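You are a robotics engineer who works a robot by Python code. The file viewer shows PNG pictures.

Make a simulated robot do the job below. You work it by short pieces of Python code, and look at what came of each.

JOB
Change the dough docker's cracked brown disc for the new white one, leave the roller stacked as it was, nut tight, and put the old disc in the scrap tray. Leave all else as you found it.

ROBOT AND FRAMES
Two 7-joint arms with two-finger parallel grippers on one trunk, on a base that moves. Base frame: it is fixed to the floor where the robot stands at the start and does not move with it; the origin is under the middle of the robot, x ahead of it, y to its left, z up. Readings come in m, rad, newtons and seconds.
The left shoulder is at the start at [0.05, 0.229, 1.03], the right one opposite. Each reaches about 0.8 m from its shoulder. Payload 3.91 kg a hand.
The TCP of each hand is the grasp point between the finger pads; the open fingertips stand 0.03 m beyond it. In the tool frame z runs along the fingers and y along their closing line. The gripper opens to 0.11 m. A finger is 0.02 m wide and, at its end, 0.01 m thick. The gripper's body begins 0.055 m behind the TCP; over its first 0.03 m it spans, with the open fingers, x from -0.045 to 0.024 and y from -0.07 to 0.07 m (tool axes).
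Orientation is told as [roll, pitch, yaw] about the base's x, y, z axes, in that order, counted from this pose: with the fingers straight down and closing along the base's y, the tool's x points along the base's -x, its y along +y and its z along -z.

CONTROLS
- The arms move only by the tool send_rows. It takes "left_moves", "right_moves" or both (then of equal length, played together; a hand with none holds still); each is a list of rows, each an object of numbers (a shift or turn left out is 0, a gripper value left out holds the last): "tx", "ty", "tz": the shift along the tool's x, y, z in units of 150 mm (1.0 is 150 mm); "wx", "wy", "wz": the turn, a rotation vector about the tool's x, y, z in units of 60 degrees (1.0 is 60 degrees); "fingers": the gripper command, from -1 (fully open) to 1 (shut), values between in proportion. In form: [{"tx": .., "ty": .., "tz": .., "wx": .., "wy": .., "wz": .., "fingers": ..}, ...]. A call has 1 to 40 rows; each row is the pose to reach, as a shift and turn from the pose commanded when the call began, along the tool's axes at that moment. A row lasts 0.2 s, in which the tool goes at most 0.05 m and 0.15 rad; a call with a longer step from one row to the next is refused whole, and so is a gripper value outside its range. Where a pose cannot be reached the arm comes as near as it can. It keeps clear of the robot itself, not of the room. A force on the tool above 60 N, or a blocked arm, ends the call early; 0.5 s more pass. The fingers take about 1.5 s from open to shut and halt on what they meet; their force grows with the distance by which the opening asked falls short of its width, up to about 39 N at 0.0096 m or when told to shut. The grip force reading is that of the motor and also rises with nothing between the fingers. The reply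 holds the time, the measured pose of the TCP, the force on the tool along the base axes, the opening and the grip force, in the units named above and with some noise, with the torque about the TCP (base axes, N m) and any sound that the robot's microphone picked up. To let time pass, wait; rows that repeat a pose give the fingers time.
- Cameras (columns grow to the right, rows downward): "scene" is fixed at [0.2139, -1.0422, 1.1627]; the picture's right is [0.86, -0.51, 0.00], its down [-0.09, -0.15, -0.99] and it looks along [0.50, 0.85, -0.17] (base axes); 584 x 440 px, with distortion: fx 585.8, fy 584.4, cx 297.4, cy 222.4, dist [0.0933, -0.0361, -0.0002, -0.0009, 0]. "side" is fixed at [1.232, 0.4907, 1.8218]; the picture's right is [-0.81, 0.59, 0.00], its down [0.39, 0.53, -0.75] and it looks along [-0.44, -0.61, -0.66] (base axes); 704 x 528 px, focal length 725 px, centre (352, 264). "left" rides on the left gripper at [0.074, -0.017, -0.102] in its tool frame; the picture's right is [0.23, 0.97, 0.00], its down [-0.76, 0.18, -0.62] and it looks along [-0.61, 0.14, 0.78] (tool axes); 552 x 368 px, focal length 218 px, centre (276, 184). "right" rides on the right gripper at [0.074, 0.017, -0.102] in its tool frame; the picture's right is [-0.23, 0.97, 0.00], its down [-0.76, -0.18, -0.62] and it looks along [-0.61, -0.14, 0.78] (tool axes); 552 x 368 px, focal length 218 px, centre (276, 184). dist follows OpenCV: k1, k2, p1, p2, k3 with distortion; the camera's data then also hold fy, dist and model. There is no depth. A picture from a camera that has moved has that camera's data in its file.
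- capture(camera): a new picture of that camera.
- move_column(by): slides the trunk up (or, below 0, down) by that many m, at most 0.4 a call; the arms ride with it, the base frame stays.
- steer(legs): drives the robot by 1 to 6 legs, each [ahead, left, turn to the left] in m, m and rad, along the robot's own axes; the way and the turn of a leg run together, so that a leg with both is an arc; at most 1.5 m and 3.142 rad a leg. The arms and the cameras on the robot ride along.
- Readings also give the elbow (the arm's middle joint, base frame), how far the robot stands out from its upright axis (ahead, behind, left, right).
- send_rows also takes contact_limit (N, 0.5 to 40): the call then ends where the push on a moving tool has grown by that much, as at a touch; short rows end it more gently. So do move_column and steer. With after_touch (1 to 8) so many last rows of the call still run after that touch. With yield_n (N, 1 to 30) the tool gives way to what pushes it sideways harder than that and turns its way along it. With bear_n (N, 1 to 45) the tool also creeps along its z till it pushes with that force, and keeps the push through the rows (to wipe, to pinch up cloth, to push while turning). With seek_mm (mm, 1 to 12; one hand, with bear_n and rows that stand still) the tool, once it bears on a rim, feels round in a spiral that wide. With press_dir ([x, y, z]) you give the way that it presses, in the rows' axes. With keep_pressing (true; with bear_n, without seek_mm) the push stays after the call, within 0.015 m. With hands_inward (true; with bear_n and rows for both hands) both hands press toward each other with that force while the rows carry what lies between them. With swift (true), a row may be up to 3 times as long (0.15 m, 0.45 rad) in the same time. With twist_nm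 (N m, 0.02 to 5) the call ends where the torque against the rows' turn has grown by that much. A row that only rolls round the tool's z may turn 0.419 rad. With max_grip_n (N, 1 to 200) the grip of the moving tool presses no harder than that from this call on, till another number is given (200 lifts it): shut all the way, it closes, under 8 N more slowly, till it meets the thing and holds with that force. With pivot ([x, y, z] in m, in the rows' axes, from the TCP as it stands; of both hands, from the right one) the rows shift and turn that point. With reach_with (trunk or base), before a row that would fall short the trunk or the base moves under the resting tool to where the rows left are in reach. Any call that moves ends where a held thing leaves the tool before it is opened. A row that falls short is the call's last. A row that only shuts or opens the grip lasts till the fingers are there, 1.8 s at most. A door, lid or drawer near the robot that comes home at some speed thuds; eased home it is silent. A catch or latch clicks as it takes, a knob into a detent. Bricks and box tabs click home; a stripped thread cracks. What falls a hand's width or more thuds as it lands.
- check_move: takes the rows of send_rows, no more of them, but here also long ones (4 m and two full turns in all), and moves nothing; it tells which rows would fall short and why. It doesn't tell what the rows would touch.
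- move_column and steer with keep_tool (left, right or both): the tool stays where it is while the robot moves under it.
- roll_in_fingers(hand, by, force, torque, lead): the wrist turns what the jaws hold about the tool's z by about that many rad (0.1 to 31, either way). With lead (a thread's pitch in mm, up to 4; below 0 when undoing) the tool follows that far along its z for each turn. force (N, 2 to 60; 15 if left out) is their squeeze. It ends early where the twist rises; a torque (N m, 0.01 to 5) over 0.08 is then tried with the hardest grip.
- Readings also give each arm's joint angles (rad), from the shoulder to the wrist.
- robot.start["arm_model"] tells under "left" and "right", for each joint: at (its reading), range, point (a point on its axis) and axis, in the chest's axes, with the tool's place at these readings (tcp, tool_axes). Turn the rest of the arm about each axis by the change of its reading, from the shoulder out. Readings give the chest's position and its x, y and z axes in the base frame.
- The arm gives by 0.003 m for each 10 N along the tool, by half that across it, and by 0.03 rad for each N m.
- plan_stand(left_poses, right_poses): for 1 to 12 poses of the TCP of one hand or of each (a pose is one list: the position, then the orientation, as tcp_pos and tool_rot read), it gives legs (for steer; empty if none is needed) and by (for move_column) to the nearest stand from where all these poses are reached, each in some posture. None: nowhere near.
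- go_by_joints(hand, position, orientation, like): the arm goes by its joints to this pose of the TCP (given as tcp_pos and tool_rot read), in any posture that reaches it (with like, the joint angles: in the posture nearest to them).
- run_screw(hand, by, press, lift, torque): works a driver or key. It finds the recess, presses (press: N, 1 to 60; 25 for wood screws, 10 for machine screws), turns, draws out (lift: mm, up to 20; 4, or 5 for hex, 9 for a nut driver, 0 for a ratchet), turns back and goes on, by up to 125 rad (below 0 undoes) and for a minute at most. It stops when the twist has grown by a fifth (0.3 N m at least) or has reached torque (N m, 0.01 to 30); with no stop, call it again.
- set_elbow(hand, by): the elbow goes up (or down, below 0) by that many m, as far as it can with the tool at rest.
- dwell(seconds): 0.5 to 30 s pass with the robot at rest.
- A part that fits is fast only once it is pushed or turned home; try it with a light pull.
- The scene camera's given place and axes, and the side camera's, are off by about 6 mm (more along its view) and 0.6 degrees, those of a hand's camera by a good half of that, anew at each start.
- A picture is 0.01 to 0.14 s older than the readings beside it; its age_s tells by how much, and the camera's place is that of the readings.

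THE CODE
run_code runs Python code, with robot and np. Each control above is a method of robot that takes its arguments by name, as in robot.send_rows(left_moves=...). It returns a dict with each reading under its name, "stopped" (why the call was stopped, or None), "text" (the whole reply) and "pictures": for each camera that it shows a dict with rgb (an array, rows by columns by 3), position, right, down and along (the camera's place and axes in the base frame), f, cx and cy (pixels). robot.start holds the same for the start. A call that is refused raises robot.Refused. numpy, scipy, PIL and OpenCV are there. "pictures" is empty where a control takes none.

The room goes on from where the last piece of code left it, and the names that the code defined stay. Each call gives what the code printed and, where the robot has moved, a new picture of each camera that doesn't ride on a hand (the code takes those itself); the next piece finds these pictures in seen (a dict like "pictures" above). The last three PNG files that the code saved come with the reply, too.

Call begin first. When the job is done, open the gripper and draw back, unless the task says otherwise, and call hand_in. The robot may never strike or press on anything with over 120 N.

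Request:
begin()

```text
The code runs in /workdir/runs/start0.
time: 0.0
left_tcp_pos: [0.4167, -0.0118, 1.1017]
left_tool_rot: [-0.001, 0.001, 0.0]
left_contact_force: [-0.3, -1.0, 0.4]
left_ft_torque: [-0.01, 0.0, 0.01]
left_gripper_width: 0.11
left_finger_force: 0.0
left_joint angles: [1.977, 0.112, -1.25, 1.297, 1.895, -2.011, 1.325]
left_elbow: [0.3336, 0.2454, 1.1579]
right_tcp_pos: [0.3924, -0.3711, 1.154]
right_tool_rot: [0.0, 0.0, 0.0]
right_contact_force: [-0.5, 0.6, 0.1]
right_ft_torque: [-0.01, 0.01, 0.0]
right_gripper_width: 0.1102
right_finger_force: 0.1
right_joint angles: [2.719, 0.925, -2.192, 1.433, 2.15, -2.011, 0.428]
right_elbow: [0.1426, -0.4655, 1.2064]
trunk travel left (down, up): [-0.25, 0.253]
robot x, y, heading: [0.0005, 0.0033, -0.004]
stands out: [0.461, 0.295, 0.313, 0.536]
chest position: [0.0002, -0.0008, 1.03]
chest axes: [[1.0, 0.0, 0.0], [0.0, 1.0, 0.0], [0.0, 0.0, 1.0]]
at 0 s; pictures: scene, side
```

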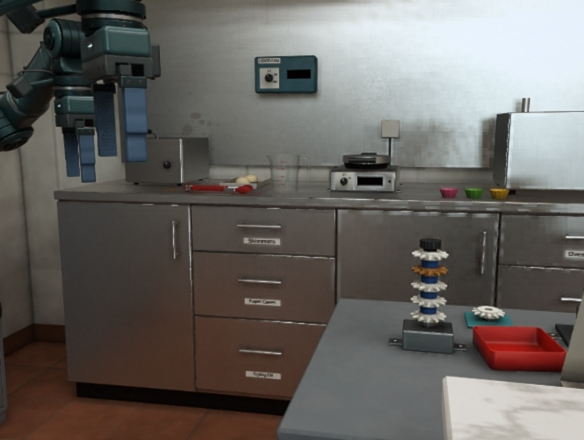

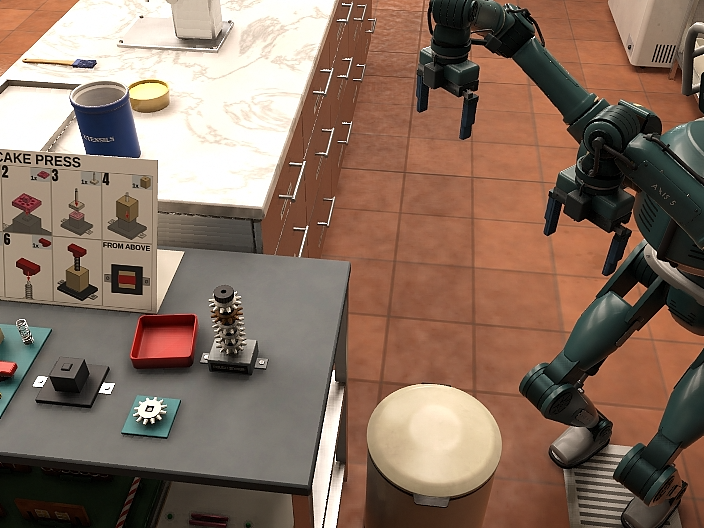

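```python
from PIL import Image
import json
print(robot.start.keys())
for k,v in robot.start.items():
    if k not in('pictures','text'): print(k, v)
for k,v in robot.start['pictures'].items():
    print(k,{a:b for a,b in v.items() if a!='rgb'})
def crop(p,box,s,name):
    im=Image.fromarray(p['rgb'] if isinstance(p,dict) else p).crop(box)
    im=im.resize((int(im.width*s),int(im.height*s)),Image.LANCZOS); im.save(name); return im
P=robot.start['pictures']
crop(P['scene'],(370,220,584,390),5,'a.png')
crop(P['side'],(90,260,310,450),5,'b.png')
```

```text
dict_keys(['stopped', 'text', 'time', 'left_tcp_pos', 'left_tool_rot', 'left_contact_force', 'left_ft_torque', 'left_gripper_width', 'left_finger_force', 'left_joint angles', 'left_elbow', 'right_tcp_pos', 'right_tool_rot', 'right_contact_force', 'right_ft_torque', 'right_gripper_width', 'right_finger_force', 'right_joint angles', 'right_elbow', 'trunk travel left (down, up)', 'robot x, y, heading', 'stands out', 'chest position', 'chest axes', 'pictures', 'arm_model'])
stopped None
time 0.0
left_tcp_pos [0.4167, -0.0118, 1.1017]
left_tool_rot [-0.001, 0.001, 0.0]
left_contact_force [-0.3, -1.0, 0.4]
left_ft_torque [-0.01, 0.0, 0.01]
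left_gripper_width 0.11
left_finger_force 0.0
left_joint angles [1.977, 0.112, -1.25, 1.297, 1.895, -2.011, 1.325]
left_elbow [0.3336, 0.2454, 1.1579]
right_tcp_pos [0.3924, -0.3711, 1.154]
right_tool_rot [0.0, 0.0, 0.0]
right_contact_force [-0.5, 0.6, 0.1]
right_ft_torque [-0.01, 0.01, 0.0]
right_gripper_width 0.1102
right_finger_force 0.1
right_joint angles [2.719, 0.925, -2.192, 1.433, 2.15, -2.011, 0.428]
right_elbow [0.1426, -0.4655, 1.2064]
trunk travel left (down, up) [-0.25, 0.253]
robot x, y, heading [0.0005, 0.0033, -0.004]
stands out [0.461, 0.295, 0.313, 0.536]
chest position [0.0002, -0.0008, 1.03]
chest axes [[1.0, 0.0, 0.0], [0.0, 1.0, 0.0], [0.0, 0.0, 1.0]]
arm_model {'left': {'at': [1.97728, 0.11205, -1.25035, 1.29678, 1.89543, -2.0101, 1.32436], 'range': [[-1.15192, 2.96706], [-0.40143, 2.56563], [-2.56563, 2.56563], [0.03491, 2.51327], [-2.86234, 2.86234], [-2.00713, 2.00713], [-3.00197, 3.00197]], 'point': [[0.05, 0.1646, 0.0], [0.05, 0.229, 0.0], [0.1349, 0.2394, 0.0365], [0.3324, 0.2448, 0.1284], [0.3713, 0.1678, 0.175], [0.4164, -0.0113, 0.2618], [0.4164, -0.0113, 0.2068]], 'axis': [[0.0, -1.0, 0.0], [-0.3954, 0.0, 0.9185], [-0.9127, -0.1118, -0.393], [0.4077, -0.313, -0.8578], [-0.2208, 0.8777, -0.4252], [-0.9698, -0.244, 0.0], [0.0, 0.0, 1.0]], 'slides': [False, False, False, False, False, False, False], 'tcp': [0.4164, -0.0113, 0.0718], 'tool_axes': [[-1.0, -0.0001, 0.0], [-0.0001, 1.0, 0.0], [0.0, 0.0, -1.0]]}, 'right': {'at': [2.71905, 0.92468, -2.19231, 1.43326, 2.15025, -2.00992, 0.42761], 'range': [[-1.15192, 2.96706], [-0.40143, 2.56563], [-2.56563, 2.56563], [0.03491, 2.51327], [-2.86234, 2.86234], [-2.00713, 2.00713], [-3.00197, 3.00197]], 'point': [[0.05, -0.1646, 0.0], [0.05, -0.229, 0.0], [0.073, -0.3033, 0.0511], [0.1425, -0.4667, 0.1773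], [0.2243, -0.4478, 0.228], [0.3923, -0.3713, 0.3147], [0.3923, -0.3713, 0.2597]], 'axis': [[0.0, -1.0, 0.0], [0.912, 0.0, -0.4102], [0.247, -0.7984, 0.5491], [-0.5508, 0.3506, 0.7574], [0.8236, 0.3754, 0.4252], [0.4148, -0.9099, -0.0001], [-0.0001, 0.0, -1.0]], 'slides': [False, False, False, False, False, False, False], 'tcp': [0.3923, -0.3712, 0.1247], 'tool_axes': [[-1.0, -0.0001, 0.0001], [-0.0001, 1.0, 0.0], [-0.0001, 0.0, -1.0]]}}
scene {'position': array([ 0.2139, -1.0422,  1.1627]), 'right': array([ 0.8613, -0.5082,  0.    ]), 'down': array([-0.0861, -0.146 , -0.9855]), 'along': array([ 0.5008,  0.8488, -0.1695]), 'f': 585.8, 'cx': 297.4, 'cy': 222.4, 'fy': 584.4, 'dist': array([ 0.0933, -0.0361, -0.0002, -0.0009,  0.    ]), 'model': 'radial', 'age_s': 0.028}
right {'position': array([ 0.3187, -0.3535,  1.2563]), 'right': array([ 2.275e-01,  9.738e-01, -7.000e-04]), 'down': array([ 0.7619, -0.1776,  0.6229]), 'along': array([ 0.6064, -0.1422, -0.7823]), 'f': 217.8, 'cx': 276.0, 'cy': 184.0, 'age_s': 0.018}
left {'position': array([ 0.3416, -0.0284,  1.2043]), 'right': array([-2.289e-01,  9.734e-01,  5.000e-04]), 'down': array([0.7605, 0.1784, 0.6243]), 'along': array([ 0.6077,  0.1433, -0.7812]), 'f': 217.8, 'cx': 276.0, 'cy': 184.0, 'age_s': 0.038}
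side {'position': array([1.232 , 0.4907, 1.8218]), 'right': array([-0.807 ,  0.5906,  0.    ]), 'down': array([ 0.3908,  0.5339, -0.7498]), 'along': array([-0.4429, -0.6051, -0.6616]), 'f': 725.3, 'cx': 352.0, 'cy': 264.0, 'age_s': 0.02}
at 0 s; pictures: a.png, b.png
```

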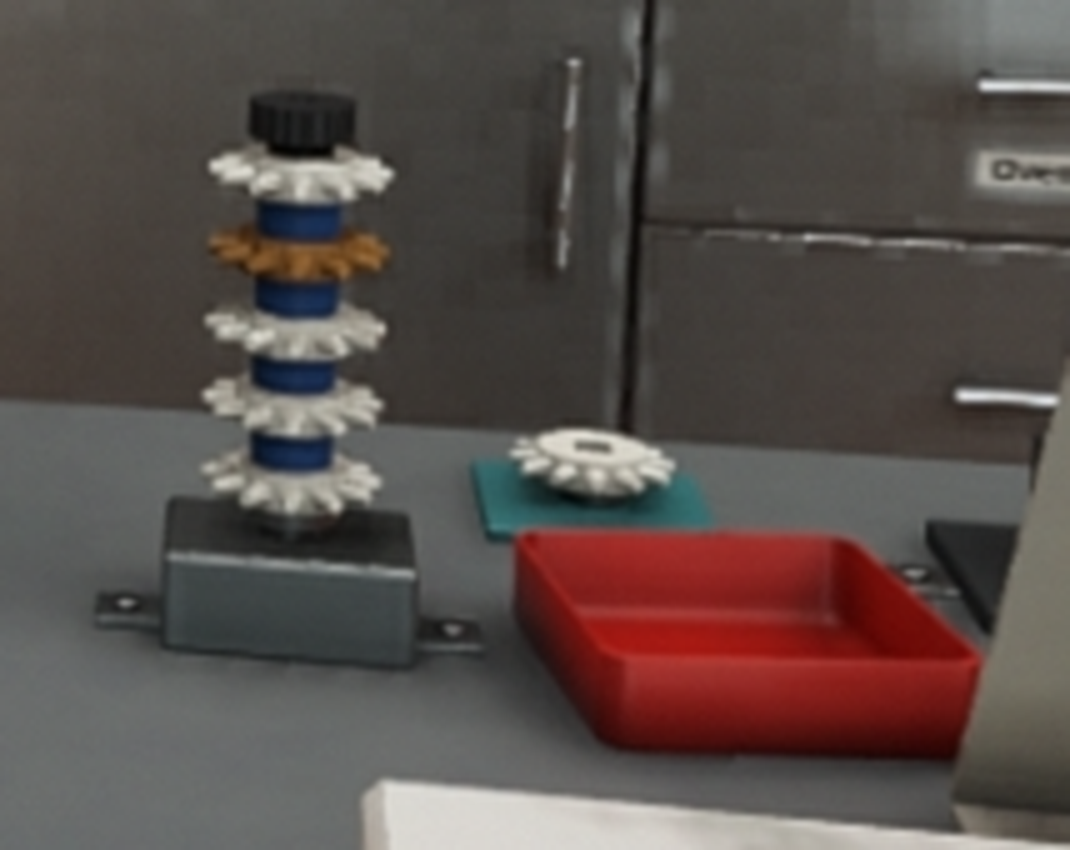

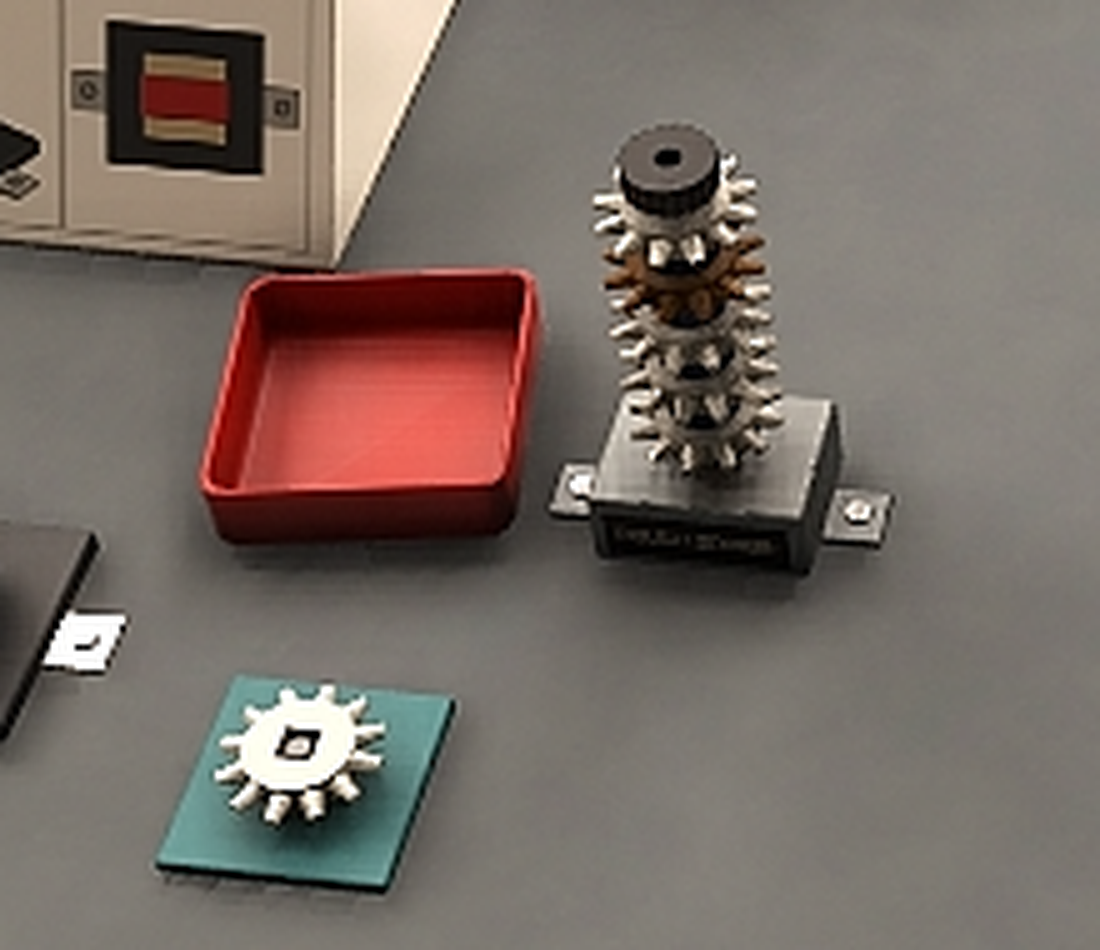

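```python
import cv2
from scipy.spatial.transform import Rotation as Rot
def ray(p,u,v):
    fy=p.get('fy',p['f'])
    if 'dist' in p:
        K=np.array([[p['f'],0,p['cx']],[0,fy,p['cy']],[0,0,1]])
        x,y=cv2.undistortPoints(np.array([[[u,v]]],float),K,np.array(p['dist']))[0,0]
    else: x,y=(u-p['cx'])/p['f'],(v-p['cy'])/fy
    d=np.array(p['along'])+x*np.array(p['right'])+y*np.array(p['down'])
    return np.array(p['position']),d/np.linalg.norm(d)
def tri(*obs):
    A=np.zeros((3,3));b=np.zeros(3);rs=[ray(*o) for o in obs]
    for o,d in rs:
        M=np.eye(3)-np.outer(d,d);A+=M;b+=M@o
    X=np.linalg.solve(A,b)
    return X,[round(float(np.linalg.norm(np.cross(X-o,d))),4) for o,d in rs]
def onz(p,u,v,z):
    o,d=ray(p,u,v);return o+d*(z-o[2])/d[2]
def proj(p,X):
    X=np.atleast_2d(X)-np.array(p['position'])
    x=X@np.array(p['right']);y=X@np.array(p['down']);z=X@np.array(p['along'])
    x=x/z;y=y/z
    if 'dist' in p:
        k=p['dist'];r2=x*x+y*y;g=1+k[0]*r2+k[1]*r2**2
        x,y=x*g+2*k[2]*x*y+k[3]*(r2+2*x*x),y*g+k[2]*(r2+2*y*y)+2*k[3]*x*y
    return np.c_[p['cx']+p['f']*x,p['cy']+p.get('fy',p['f'])*y]
sc,sd=P['scene'],P['side']
A=lambda x,y:(sc,370+x/5,220+y/5)
B=lambda x,y:(sd,90+x/5,260+y/5)
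for n,a,b in [('nut top',(303,97),(668,157)),('new disc',(593,445),(298,744)),('bolt L',(127,603),(858,512)),('bolt R',(452,630),(580,485)),
   ('tray c1',(520,535),(510,485)),('tray c2',(845,540),(205,488)),('tray c3',(980,657),(250,278)),('tray c4',(612,657),(535,272))]:
    print(n,tri(A(*a),B(*b)))
for n,(u,v) in dict(tab_corner1=(350,262),tab_corner2=(311,490),tab_left=(0,457),tab3=(182,252)).items():
    for z in (0.75,0.8): print(n,z,onz(sd,u,v,z))
print(tri((sc,278,432),(sd,350,262)),tri((sc,340,298),(sd,311,490)))
```

```text
nut top (array([ 0.87883333, -0.35004668,  0.97555191]), [0.0054, 0.0054])
new disc (array([ 1.05596099, -0.32112285,  0.82182446]), [0.0062, 0.0062])
bolt L (array([ 0.84006404, -0.31717348,  0.79918343]), [0.006, 0.006])
bolt R (array([ 0.91732234, -0.38791368,  0.79985534]), [0.0063, 0.0063])
tray c1 (array([ 0.94741737, -0.38352069,  0.82505067]), [0.0034, 0.0034])
tray c2 (array([ 1.03643851, -0.44176876,  0.82757745]), [0.0061, 0.0061])
tray c3 (array([ 0.98034285, -0.52936784,  0.82967297]), [0.0058, 0.0058])
tray c4 (array([ 0.8900679 , -0.47331437,  0.82629995]), [0.0045, 0.0045])
tab_corner1 0.75 [ 0.51411241 -0.49768141  0.75      ]
tab_corner1 0.8 [ 0.54760222 -0.45157292  0.8       ]
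tab_corner2 0.75 [ 0.90215123 -0.07454158  0.75      ]
tab_corner2 0.8 [ 0.91753883 -0.04817278  0.8       ]
tab_left 0.75 [ 1.29764453 -0.4423696   0.75      ]
tab_left 0.8 [ 1.29458218 -0.39884144  0.8       ]
tab3 0.75 [ 0.80239085 -0.75142531  0.75      ]
tab3 0.8 [ 0.82243233 -0.69347955  0.8       ]
(array([ 0.53589715, -0.45962901,  0.78900753]), [0.0048, 0.0048]) (array([ 0.91064792, -0.05021928,  0.79067064]), [0.0049, 0.0049])
at 0 s; pictures: none, as the robot has not moved
```

```python
for c in ('left','right'):
    r=robot.capture(camera=c); crop(r['pictures'][c],(0,0,552,368),2,c+'.png')
for z in (0.4,0.5,0.6,0.7):
    print(z,onz(sd,433,440,z),onz(sd,366,440,z),onz(sd,501,440,z))
print('foot',onz(sd,552,462,0.02),onz(sd,608,430,0.02))
for yaw in (0,-0.73,-2.3):
    poses=[[0.879,-0.35,0.96,0,0,yaw],[0.879,-0.35,1.05,0,0,yaw],[1.056,-0.321,0.82,0,0,yaw],[0.965,-0.455,0.84,0,0,yaw]]
    print(yaw,'L',robot.plan_stand(left_poses=poses)['text'])
    print(yaw,'R',robot.plan_stand(right_poses=poses)['text'])
```

```text
0.4 [ 0.49342283 -0.19966251  0.4       ] [ 0.61907235 -0.29161866  0.4       ] [ 0.36589794 -0.10633389  0.4       ]
0.5 [ 0.54536946 -0.15110698  0.5       ] [ 0.66218163 -0.23659554  0.5       ] [ 0.42681382 -0.06434247  0.5       ]
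0.6 [ 0.59731609 -0.10255145  0.6       ] [ 0.7052909  -0.18157243  0.6       ] [ 0.48772971 -0.02235106  0.6       ]
0.7 [ 0.64926271 -0.05399592  0.7       ] [ 0.74840017 -0.12654931  0.7       ] [0.54864559 0.01964035 0.7       ]
foot [ 0.06986397 -0.12597951  0.02      ] [-0.14830225 -0.10279289  0.02      ]
0 L legs: None
by: None
0 R legs: [[1.05, 0.225, 0.0]]
by: 0.0
-0.73 L legs: None
by: None
-0.73 R legs: [[1.05, 0.225, 0.0]]
by: 0.0
-2.3 L legs: None
by: None
-2.3 R legs: [[1.05, 0.225, 0.0]]
by: 0.0
at 0 s; pictures: scene, side, left.png, right.png
```

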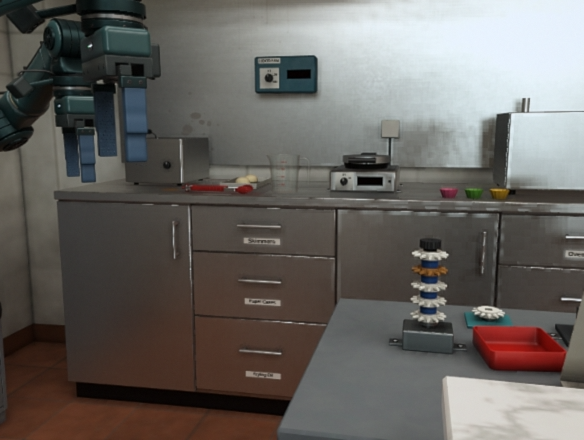

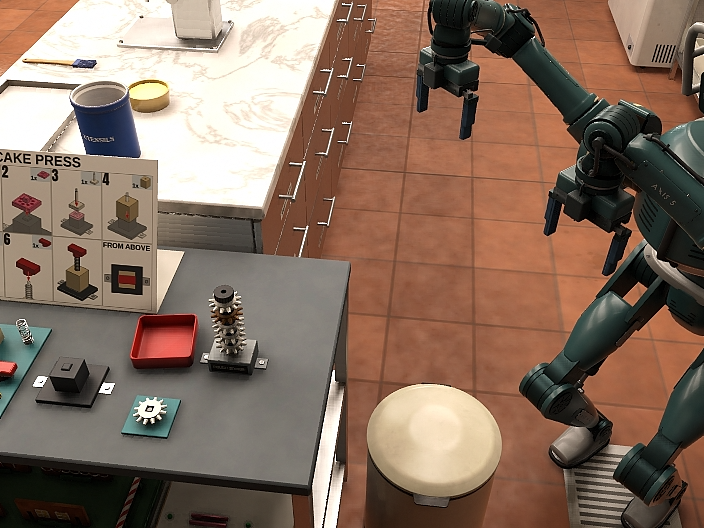

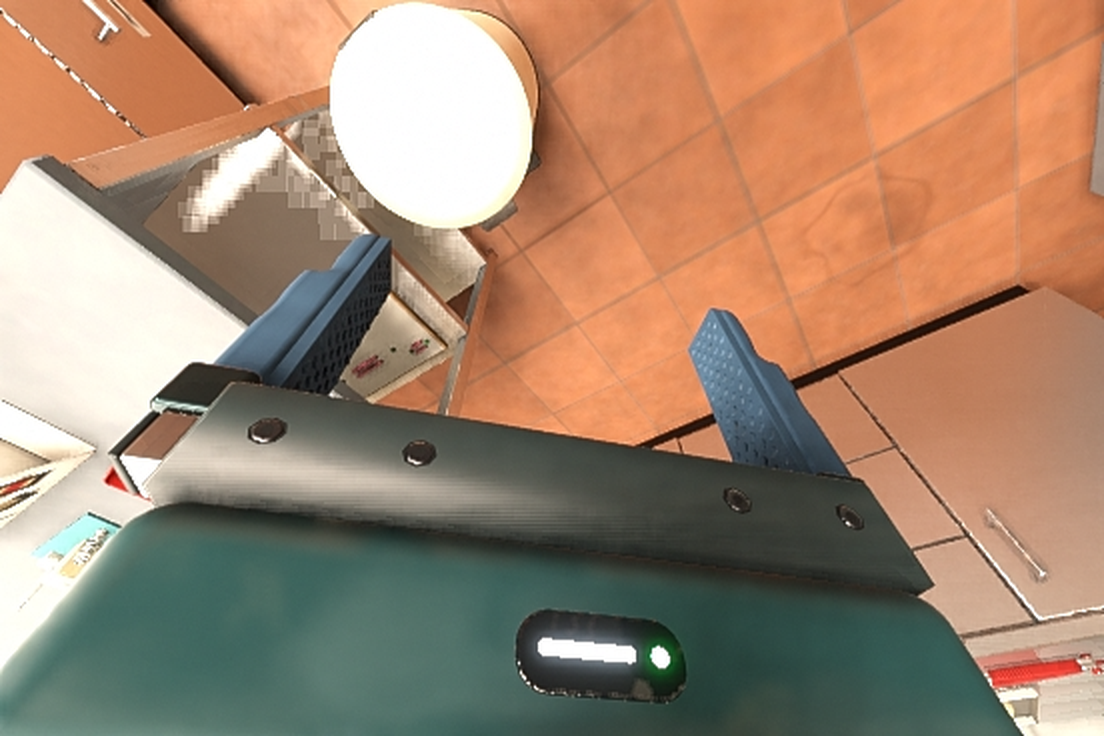

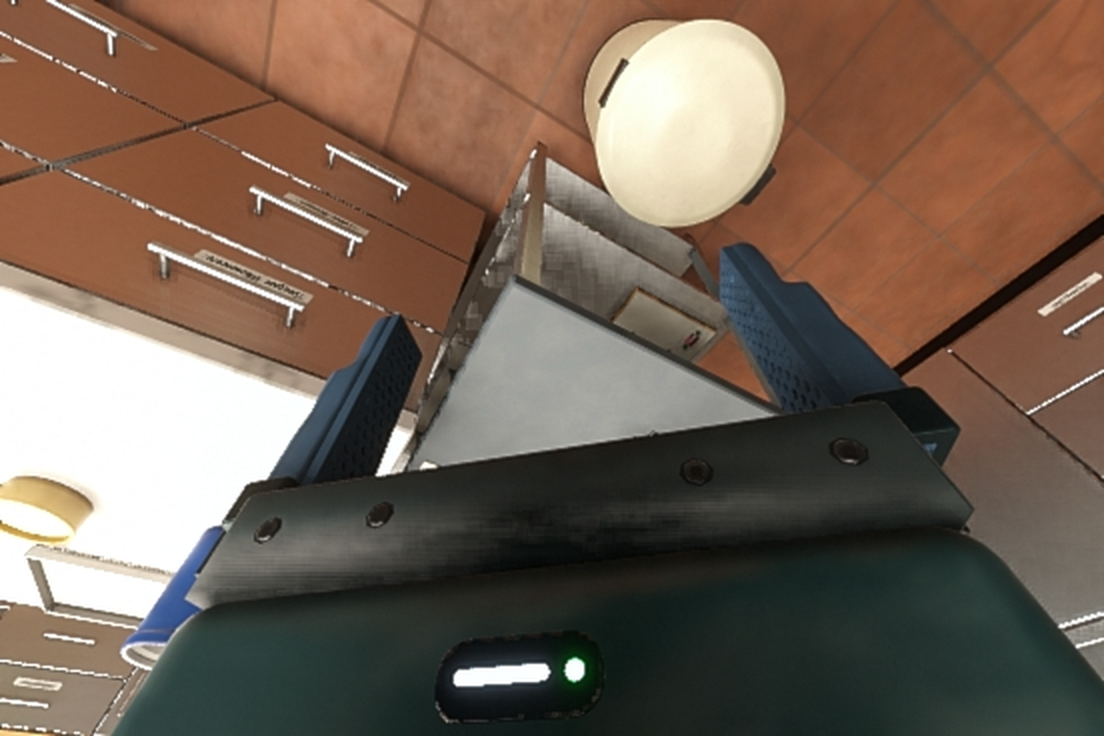

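```python
L=robot.capture(camera='left')['pictures']['left'];R=robot.capture(camera='right')['pictures']['right']
print('bin',tri((L,216,57),(R,345,61),(sd,433,440)))
print('counter base',onz(L,512,144,0),onz(L,320,222,0),onz(R,551,108,0),onz(R,448,186,0))
print('counter scene floor',onz(sc,76,397,0),onz(sc,280,415,0))
print('counter top', tri((sc,54,190),(L,551,160)))
print('table legs',onz(R,271,72,0),onz(L,246,126,0))
print('something at L right',onz(L,548,95,0))
for u,v in [(54,192),(200,197),(400,202),(583,210)]:
    print(onz(sc,u,v,0.9))
print(onz(sd,668,70,0),onz(sd,632,66,0),onz(sd,565,470,0),onz(sd,610,445,0))
```

```text
bin (array([ 0.5009808 , -0.17521816,  0.43781927]), [0.0096, 0.0142, 0.0133])
counter base [0.63752935 1.53903025 0.        ] [1.58525775 0.63642923 0.        ] [1.10696239 1.0896073  0.        ] [1.60074197 0.65717806 0.        ]
counter scene floor [0.61081611 1.48016404 0.        ] [1.27289945 0.88923457 0.        ]
counter top (array([0.39717915, 0.26411223, 1.02049177]), [0.0047, 0.0047])
table legs [ 0.55727058 -0.43693532  0.        ] [ 0.89665742 -0.07706027  0.        ]
something at L right [0.35447607 1.46700661 0.        ]
[0.55139776 1.30584574 0.9       ]
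[0.96340904 0.90389889 0.9       ]
[1.48524422 0.44446669 0.9       ]
[1.82691262 0.0305261  0.9       ]
[-2.32044394 -1.44784406  0.        ] [-2.20147944 -1.59400997  0.        ] [ 0.04692433 -0.09261002  0.        ] [-0.12555241 -0.07121959  0.        ]
at 0 s; pictures: none, as the robot has not moved
```

```python
def show(r,keys=None):
    print(r['text'])
r=robot.steer(legs=[[0.3,0.35,0],[0.5,0.15,0]])
show(r)
for c in ('left','right'):
    q=robot.capture(camera=c)['pictures'][c]; globals()[c[0].upper()+'2']=q
    Image.fromarray(q['rgb']).resize((1104,736),Image.LANCZOS).save(c+'.png')
```

```text
time: 6.4
left_tcp_pos: [1.2182, 0.4934, 1.1018]
left_tool_rot: [0.003, 0.001, 0.005]
left_contact_force: [0.1, 0.5, 0.2]
left_ft_torque: [-0.04, -0.01, 0.03]
left_gripper_width: 0.11
left_finger_force: 0.1
left_joint angles: [1.977, 0.112, -1.25, 1.297, 1.895, -2.011, 1.325]
left_elbow: [1.1329, 0.7515, 1.1562]
right_tcp_pos: [1.196, 0.1343, 1.1553]
right_tool_rot: [-0.001, -0.001, 0.004]
right_contact_force: [-0.1, -0.5, 0.4]
right_ft_torque: [0.01, -0.01, 0.02]
right_gripper_width: 0.1102
right_finger_force: 0.1
right_joint angles: [2.719, 0.925, -2.192, 1.433, 2.15, -2.011, 0.428]
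right_elbow: [0.9474, 0.04, 1.2082]
trunk travel left (down, up): [-0.25, 0.253]
robot x, y, heading: [0.8009, 0.5067, 0.002]
stands out: [0.461, 0.295, 0.312, 0.536]
chest position: [0.8031, 0.5022, 1.0293]
chest axes: [[1.0, 0.0045, 0.0003], [-0.0045, 1.0, 0.0002], [-0.0003, -0.0002, 1.0]]
at 6 s; pictures: scene, side, left.png, right.png
```

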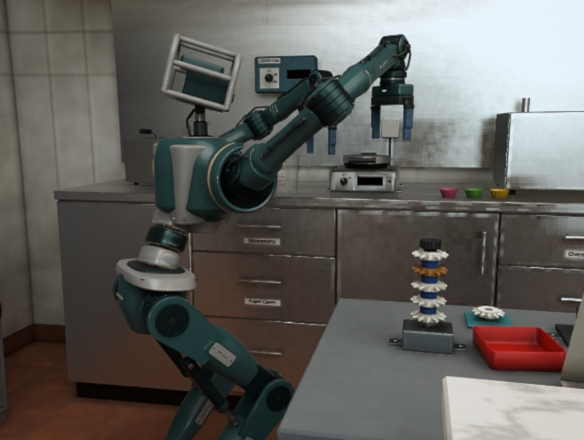

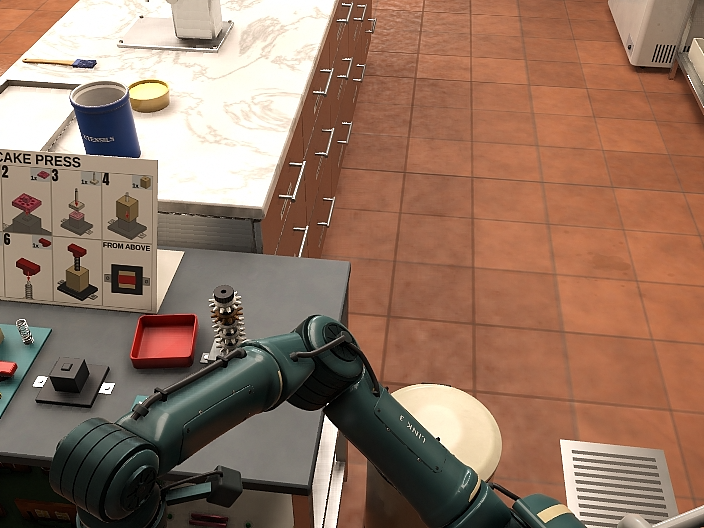

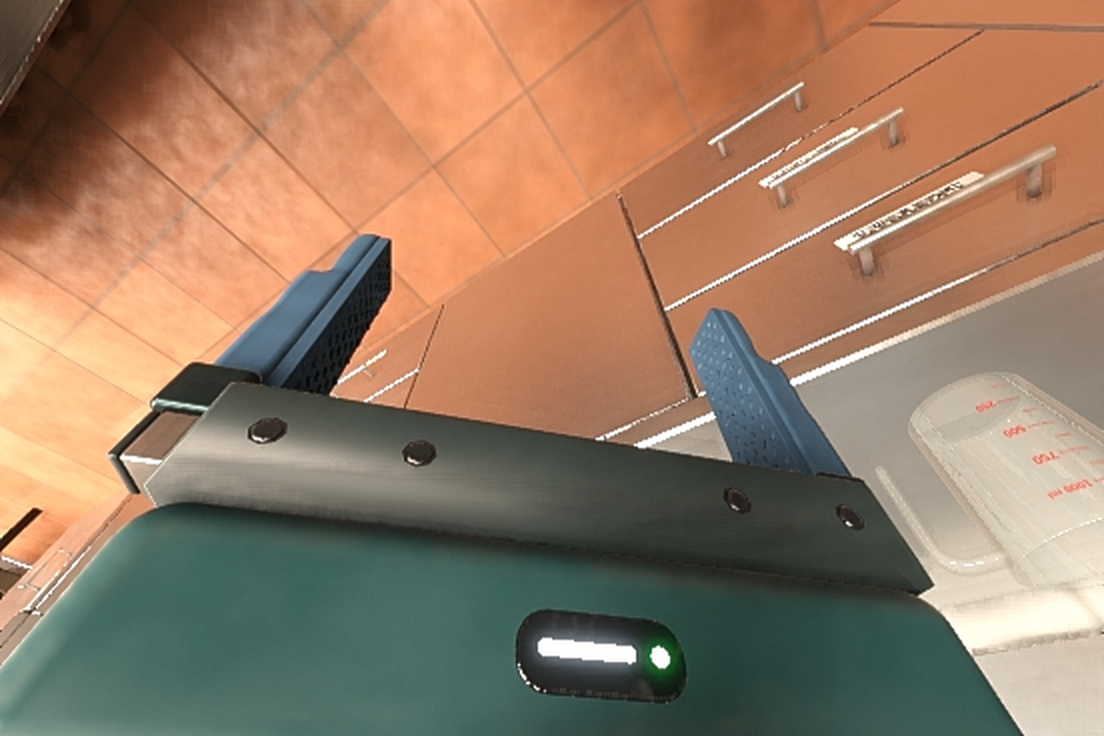

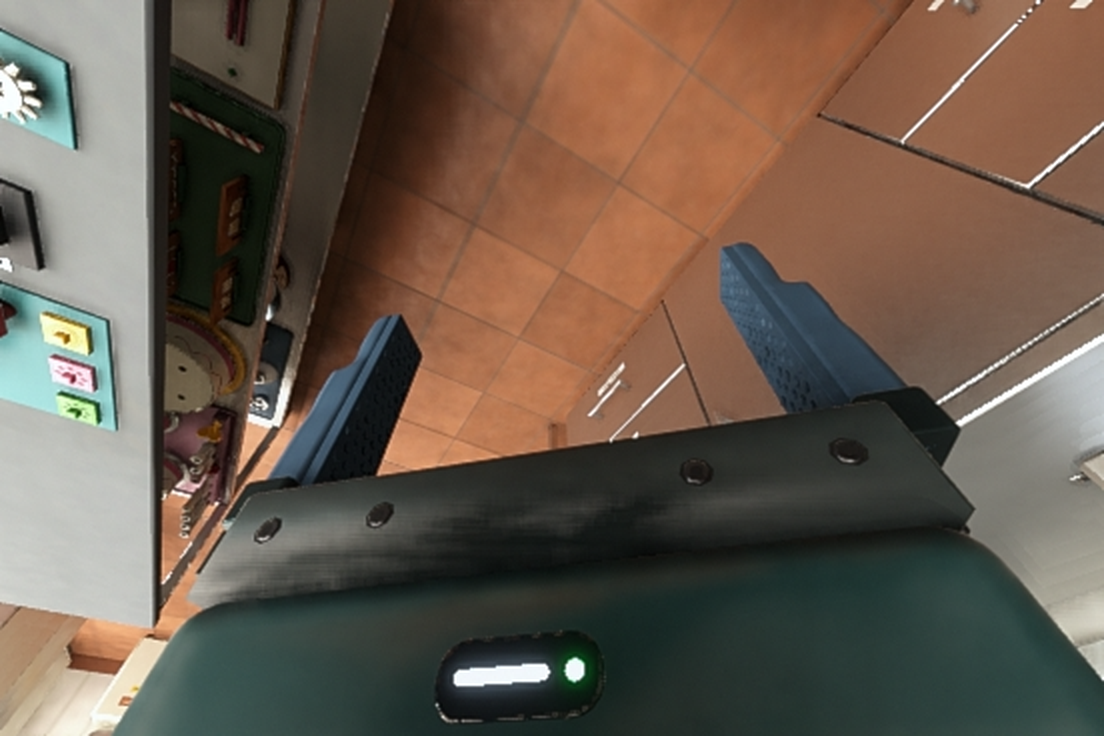

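```python
E1=np.array([0.724,-0.690,0]);E2=np.array([0.690,0.724,0])
def room(X): X=np.array(X);return np.round([X@E1,X@E2,X[2]],3)
X,e=tri((L2,347,198),(sc,336,209));print('door corner top',room(X),e)
X,e=tri((L2,310,96),(R2,410,57));print('door corner bottom',room(X),e)
X,e=tri((L2,426,125),(sc,281,228));print('handle',room(X),e)
X,e=tri((L2,527,76),(sc,237,226));print('handle',room(X),e)
print('table edge',room(onz(R2,72,5,0.79)),room(onz(R2,76,313,0.79)))
s=seen['scene']
# knee: on the plane y = robot y -0.12
for n,(u,v) in dict(knee=(294,392),hip=(113,295),belt=(194,280),head=(176,35)).items():
    o,d=ray(s,u,v);print(n,o+d*(0.50-0.12-o[1])/d[1]-[0.803,0.5,0])
```

```text
door corner top [0.539 1.483 0.851] [0.0061, 0.0061]
door corner bottom [0.538 1.49  0.125] [0.0002, 0.0002]
handle [0.336 1.458 0.774] [0.0042, 0.0042]
handle [0.164 1.459 0.773] [0.0041, 0.0041]
table edge [0.875 0.591 0.79 ] [2.292 0.622 0.79 ]
knee [ 0.2384322  -0.12        0.36621561]
hip [-0.26989695 -0.12        0.74474647]
belt [-0.06419197 -0.12        0.75279526]
head [-0.0879976  -0.12        1.36548925]
at 6 s; pictures: none, as the robot has not moved
```

```python
r=robot.move_column(by=0.15); print(r['stopped'],r['stands out'],r['chest position'])
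def base_xy(e1,e2): return (E1*e1+E2*e2)[:2]/ (E1@E1)
def leg_to(r,xy):
    x,y,h=r['robot x, y, heading'];d=np.array(xy)-[x,y]
    return [float(d[0]*np.cos(h)+d[1]*np.sin(h)),float(-d[0]*np.sin(h)+d[1]*np.cos(h)),0]
r=robot.steer(legs=[[0,0,-0.761]]);print(r['stopped'],r['robot x, y, heading'])
r=robot.steer(legs=[leg_to(r,base_xy(1.02,1.0))]);print(r['stopped'],r['robot x, y, heading'])
r=robot.steer(legs=[[0,0,-2.332-r['robot x, y, heading'][2]]]);show(r)
```

```text
None [0.462, 0.295, 0.313, 0.536] [0.8026, 0.5037, 1.1792]
None [0.8001, 0.501, -0.746]
None [1.4313, 0.0147, -0.755]
time: 20.1
left_tcp_pos: [1.1335, -0.2757, 1.2524]
left_tool_rot: [-0.001, 0.0, -2.342]
left_contact_force: [0.2, 0.7, -0.7]
left_ft_torque: [0.02, 0.0, 0.02]
left_gripper_width: 0.11
left_finger_force: 0.2
left_joint angles: [1.977, 0.112, -1.251, 1.295, 1.895, -2.011, 1.323]
left_elbow: [1.3768, -0.3932, 1.31]
right_tcp_pos: [0.8921, -0.0079, 1.3062]
right_tool_rot: [0.001, 0.001, -2.342]
right_contact_force: [-1.0, 0.4, 0.0]
right_ft_torque: [-0.02, 0.01, 0.0]
right_gripper_width: 0.1102
right_finger_force: 0.1
right_joint angles: [2.721, 0.923, -2.194, 1.433, 2.152, -2.009, 0.428]
right_elbow: [0.9981, 0.2411, 1.3595]
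trunk travel left (down, up): [-0.4, 0.103]
robot x, y, heading: [1.4339, 0.014, -2.338]
stands out: [0.461, 0.295, 0.312, 0.535]
chest position: [1.4326, 0.0151, 1.1807]
chest axes: [[-0.6969, -0.7171, -0.0001], [0.7171, -0.6969, -0.0001], [0.0001, -0.0001, 1.0]]
at 20 s; pictures: scene, side
```

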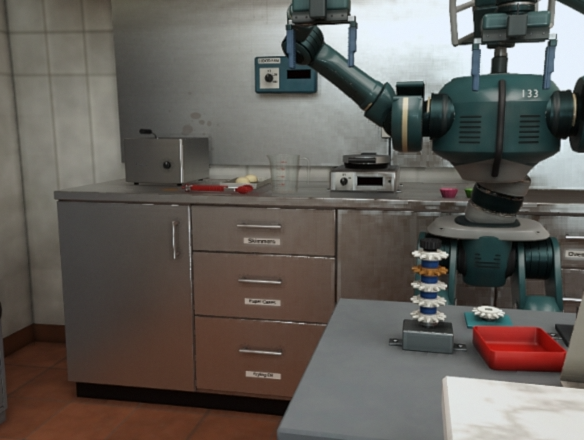

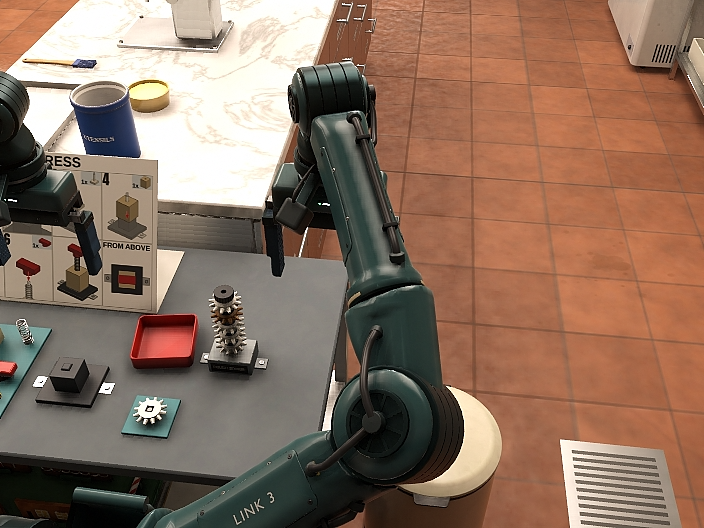

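```python
r=robot.steer(legs=[[0.14,0,0]]);show(r)
S={'r':r}
R0=np.diag([-1.,1,-1])
def rotm(rpy): return Rot.from_euler('xyz',rpy).as_matrix()@R0
def rpy(M): return Rot.from_matrix(M@R0.T).as_euler('xyz')
def pose(h,r=None):
    r=r or S['r']; return np.array(r[h+'_tcp_pos']),rotm(r[h+'_tool_rot'])
def read(h,n=6):
    rs=[robot.capture(camera=h) for i in range(n)]
    return rs
rs=read('right')
print(rs[0].keys())
print(rs[0]['text'])
print([q['pictures']['right']['position'] for q in rs])
```

```text
time: 25.6
left_tcp_pos: [1.0561, -0.3564, 1.2525]
left_tool_rot: [-0.001, 0.0, -2.342]
left_contact_force: [-0.1, -0.1, 0.3]
left_ft_torque: [0.01, 0.02, 0.05]
left_gripper_width: 0.11
left_finger_force: 0.1
left_joint angles: [1.977, 0.112, -1.251, 1.295, 1.895, -2.011, 1.323]
left_elbow: [1.2952, -0.4747, 1.3097]
right_tcp_pos: [0.8142, -0.0883, 1.3055]
right_tool_rot: [0.001, 0.001, -2.342]
right_contact_force: [-0.2, 1.2, 0.6]
right_ft_torque: [0.0, -0.02, 0.02]
right_gripper_width: 0.1102
right_finger_force: 0.0
right_joint angles: [2.721, 0.923, -2.196, 1.433, 2.152, -2.009, 0.428]
right_elbow: [0.921, 0.1603, 1.3567]
trunk travel left (down, up): [-0.4, 0.103]
robot x, y, heading: [1.3519, -0.066, -2.339]
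stands out: [0.461, 0.295, 0.312, 0.536]
chest position: [1.3537, -0.0652, 1.1801]
chest axes: [[-0.6969, -0.7172, 0.0], [0.7172, -0.6969, 0.0], [0.0, 0.0, 1.0]]
stops so far: 1
stopped in leg 1: the robot was blocked (the scanner: something stands in the base's way); the commanded pose is now the measured one
dict_keys(['stopped', 'text', 'taken', 'pictures'])
taken
[array([ 0.8774, -0.0473,  1.4063]), array([ 0.8774, -0.0473,  1.4063]), array([ 0.8774, -0.0473,  1.4063]), array([ 0.8774, -0.0473,  1.4063]), array([ 0.8774, -0.0473,  1.4063]), array([ 0.8774, -0.0473,  1.4063])]
at 26 s; pictures: scene, side
```

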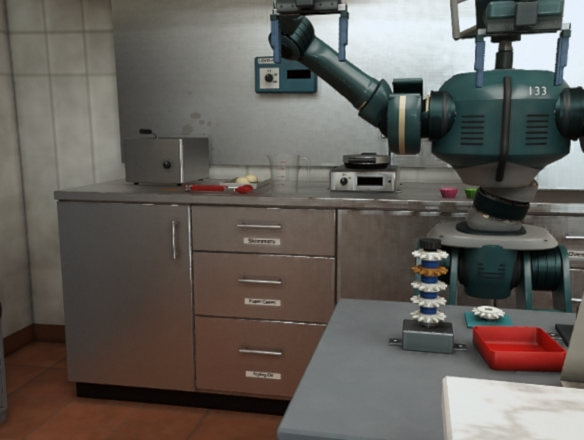

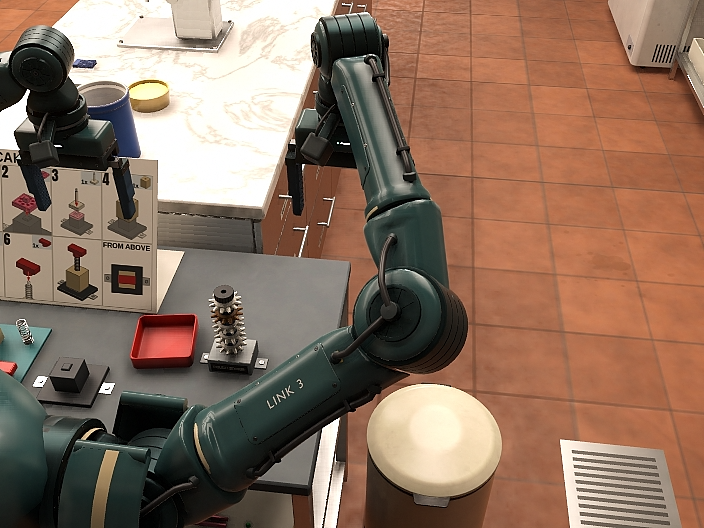

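```python
YAW=-2.332
def mkrows(p0,M0,way,step=0.04,astep=0.12,fingers=None,hold=0):
    rows=[];pa,Ma=p0,M0
    for p,M in way:
        p=np.array(p,float)
        rv=Rot.from_matrix(Ma.T@M).as_rotvec()
        n=max(1,int(np.ceil(np.linalg.norm(p-pa)/step-1e-6)),int(np.ceil(np.linalg.norm(rv)/astep-1e-6)))
        for i in range(1,n+1):
            s=i/n;pi=pa+(p-pa)*s;Mi=Ma@Rot.from_rotvec(rv*s).as_matrix()
            t=M0.T@(pi-p0)/0.15;w=Rot.from_matrix(M0.T@Mi).as_rotvec()/(np.pi/3)
            row=dict(tx=float(t[0]),ty=float(t[1]),tz=float(t[2]),wx=float(w[0]),wy=float(w[1]),wz=float(w[2]))
            if fingers is not None: row['fingers']=float(fingers)
            rows.append(row)
        pa,Ma=p,M
    rows+= [dict(rows[-1]) for i in range(hold)]
    return rows
def brief(h,r=None):
    r=r or S['r'];p=r[h+'_tcp_pos']
    print(h,'pos',p,'rot',r[h+'_tool_rot'],'F',r[h+'_contact_force'],'T',r[h+'_ft_torque'],'w',r[h+'_gripper_width'],'gf',r[h+'_finger_force'],'stop',r['stopped'])
    ex=[l for l in r['text'].split('\n') if not l.startswith(('time','left_','right_','trunk travel','robot x','stands out','chest','stops so'))]
    if ex: print('   ',' | '.join(ex))
def move(h,p,M=None,via=(),step=0.04,astep=0.12,fingers=None,hold=0,quiet=False,**kw):
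    p0,M0=pose(h)
    if M is None: M=M0
    rows=mkrows(p0,M0,list(via)+[(p,M)],step,astep,fingers,hold)
    r=robot.send_rows(**{h+'_moves':rows},**kw);S['r']=r
    if not quiet: brief(h)
    return r
def check(h,way):
    p0,M0=pose(h);rows=mkrows(p0,M0,way,0.15,0.4)
    return robot.check_move(**{h+'_moves':rows})['text']
def down(yaw): return rotm([0,0,yaw])
def cap(h,name=None,s=2,box=None,flip=False):
    q=robot.capture(camera=h)['pictures'][h]
    if name:
        im=Image.fromarray(q['rgb'])
        if box: im=im.crop(box)
        im=im.resize((int(im.width*s),int(im.height*s)),Image.LANCZOS)
        if flip: im=im.rotate(180)
        im.save(name)
    return q
D=np.array([0.879,-0.350,0]);ND=np.array([1.056,-0.321,0]);TR=np.array([0.964,-0.457,0])
Z=np.array([0,0,1.])
print(check('right',[(D+1.1*Z,down(YAW)),(D+0.95*Z,down(YAW)),(D+1.05*Z,down(YAW)),(ND+1.05*Z,down(YAW)),(ND+0.84*Z,down(YAW)),(ND+1.0*Z,down(YAW)),(TR+1.0*Z,down(YAW)),(TR+0.84*Z,down(YAW))]))
r=move('right',D+1.07*Z,down(YAW),via=[(D+1.2*Z+0.05*E2,down(YAW))])
print(r['right_joint angles'],r['right_elbow'])
q1=cap('right','right.png')
```

```text
right hand would fall short: row 7, 8, 9, 10, 11, 12 (row 7: the arm would meet the other arm; short by 0.092 m and 0.0 rad; another posture of the arm reaches the last pose; with reach_with the robot looks for a place from which the rows are in reach)
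right pos [0.8784, -0.3505, 1.0698] rot [-0.001, 0.0, -2.333] F [0.0, 0.2, -0.3] T [-0.02, 0.0, 0.02] w 0.1102 gf 0.1 stop None
    right joints allow a turn about the tool's z of: [2.443, -3.84]
[2.087, 0.396, -2.154, 1.361, 2.122, -1.353, 0.752] [0.8977, -0.0589, 1.3129]
at 28 s; pictures: scene, side, right.png
```

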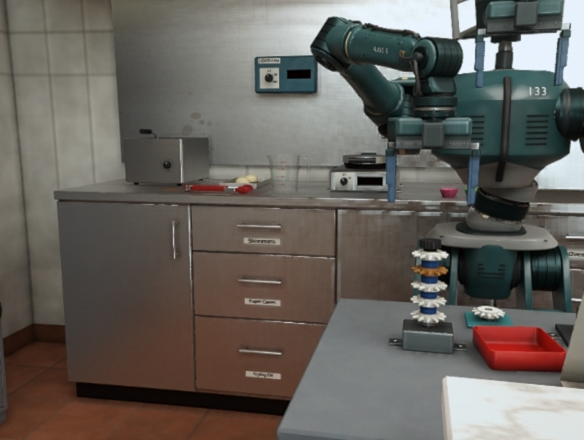

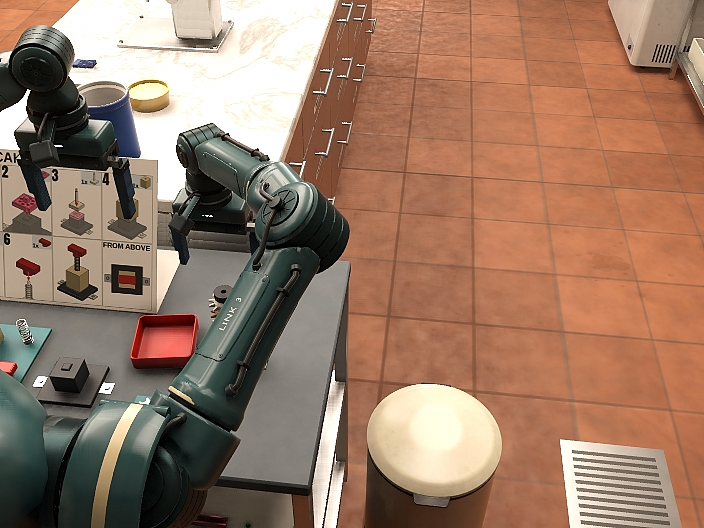

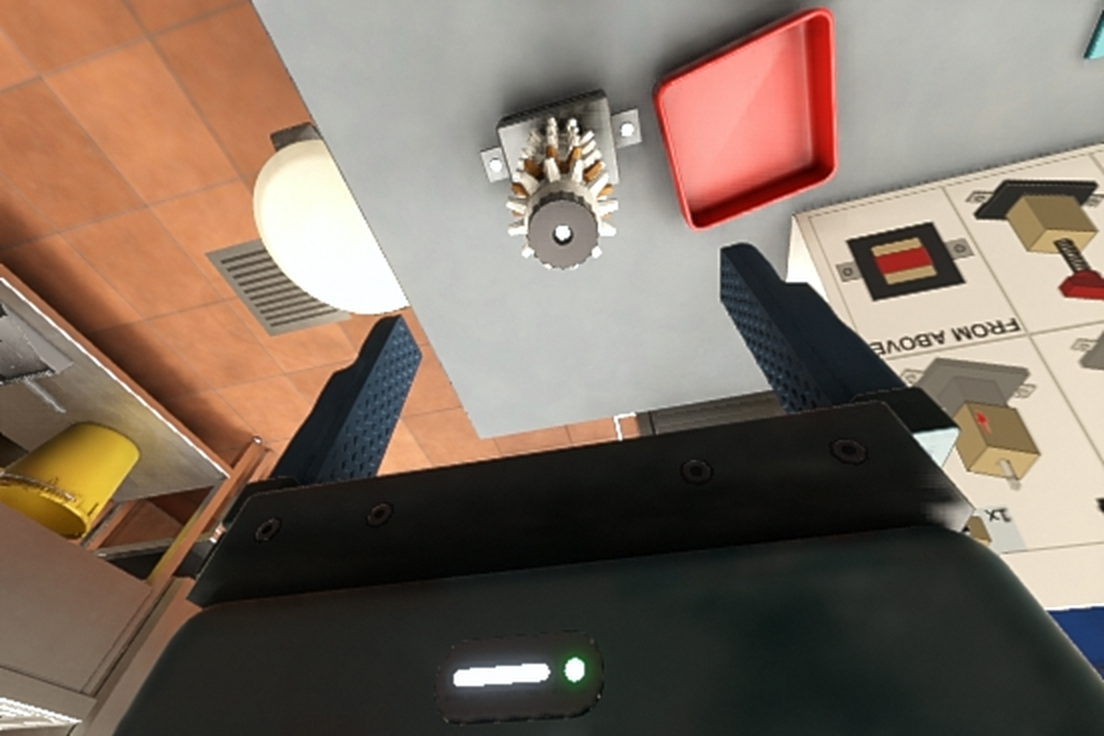

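```python
def rp(e1,e2,z): return np.r_[base_xy(e1,e2),z]
r=move('left',rp(1.33,0.52,1.2),down(YAW))
views=[]
def view(h='right'):
    r=robot.dwell(seconds=0.5);S['r']=r
    q=cap(h); q['tcp']=pose(h); return q
for dy,z,off in [(0,1.03,(0,0)),(np.pi/2,1.03,(0,0)),(np.pi,1.03,(0,0)),(np.pi/2,1.08,(0,0)),(0,1.03,(0,0.07)),(-np.pi/2,1.03,(0,0))]:
    r=move('right',D+z*Z+E1*off[0]+E2*off[1],down(YAW+dy),astep=0.14)
    views.append(view())
def sheet(ims,cols,name):
    w,h=ims[0].size;n=len(ims);rows=(n+cols-1)//cols
    W=Image.new('RGB',(w*cols,h*rows))
    for i,im in enumerate(ims): W.paste(im,((i%cols)*w,(i//cols)*h))
    W.save(name)
sheet([Image.fromarray(v['rgb']) for v in views],2,'v.png')
for v in views:
    p,M=v['tcp'];print(M.T@(v['position']-p),M.T@v['along'],M.T@v['right'])
```

```text
left pos [1.3217, -0.5401, 1.1984] rot [0.001, -0.001, -2.335] F [0.0, 0.3, -0.6] T [-0.01, 0.01, -0.01] w 0.11 gf 0.1 stop None
    left joints allow a turn about the tool's z of: [3.84, -2.094]
right pos [0.8794, -0.3506, 1.0282] rot [-0.001, -0.002, -2.333] F [0.6, 0.0, -0.3] T [0.0, 0.02, 0.02] w 0.1102 gf 0.2 stop None
    right joints allow a turn about the tool's z of: [2.269, -3.84]
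right pos [0.8798, -0.3495, 1.0319] rot [0.0, 0.001, -0.754] F [-0.3, -0.4, -0.6] T [0.0, -0.03, -0.01] w 0.1102 gf 0.1 stop None
    right joints allow a turn about the tool's z of: [4.014, -2.269]
right pos [0.8779, -0.3487, 1.0292] rot [-0.004, -0.003, 0.81] F [-0.4, 0.0, -0.5] T [0.0, 0.0, -0.01] w 0.1102 gf 0.1 stop None
    right joints allow a turn about the tool's z of: [5.411, -0.698]
right pos [0.8795, -0.351, 1.0802] rot [-0.003, 0.001, -0.762] F [0.6, 0.6, -0.4] T [-0.01, 0.0, 0.02] w 0.1102 gf 0.2 stop None
    right joints allow a turn about the tool's z of: [4.014, -2.269]
right pos [0.9266, -0.2988, 1.0285] rot [-0.005, -0.004, -2.332] F [0.0, -0.1, -0.7] T [-0.02, 0.02, 0.01] w 0.1102 gf 0.1 stop None
    right joints allow a turn about the tool's z of: [2.269, -4.014]
right pos [0.8793, -0.3505, 1.0289] rot [0.0, 0.005, 2.378] F [0.5, -0.3, 0.2] T [-0.01, 0.01, 0.0] w 0.1102 gf 0.0 stop None
    right joints allow a turn about the tool's z of: [0.873, -5.411]
[ 0.07435986  0.01747022 -0.10306645] [-0.60604261 -0.14083843  0.78295488] [-2.26718555e-01  9.73922686e-01 -2.20484319e-04]
[ 0.07431101  0.01695678 -0.10089203] [-0.60820334 -0.13982673  0.7813141 ] [-0.22671191  0.97395469 -0.00227881]
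[ 0.0740332   0.01707019 -0.10250919] [-0.60827411 -0.14145268  0.78114536] [-2.25740251e-01  9.74272288e-01  7.05912516e-04]
[ 0.07499604  0.01831204 -0.10186188] [-0.60596768 -0.1396988   0.78307539] [-2.25019359e-01  9.74275748e-01 -2.73569228e-04]
[ 0.07353998  0.01712602 -0.1029819 ] [-0.60600495 -0.14071339  0.78294362] [-2.26954468e-01  9.73882113e-01 -7.61551481e-04]
[ 0.0742162   0.01612323 -0.10323021] [-0.60692353 -0.14313907  0.78177517] [-2.28624833e-01  9.73494399e-01  6.56888810e-04]
at 48 s; pictures: scene, side, v.png
```

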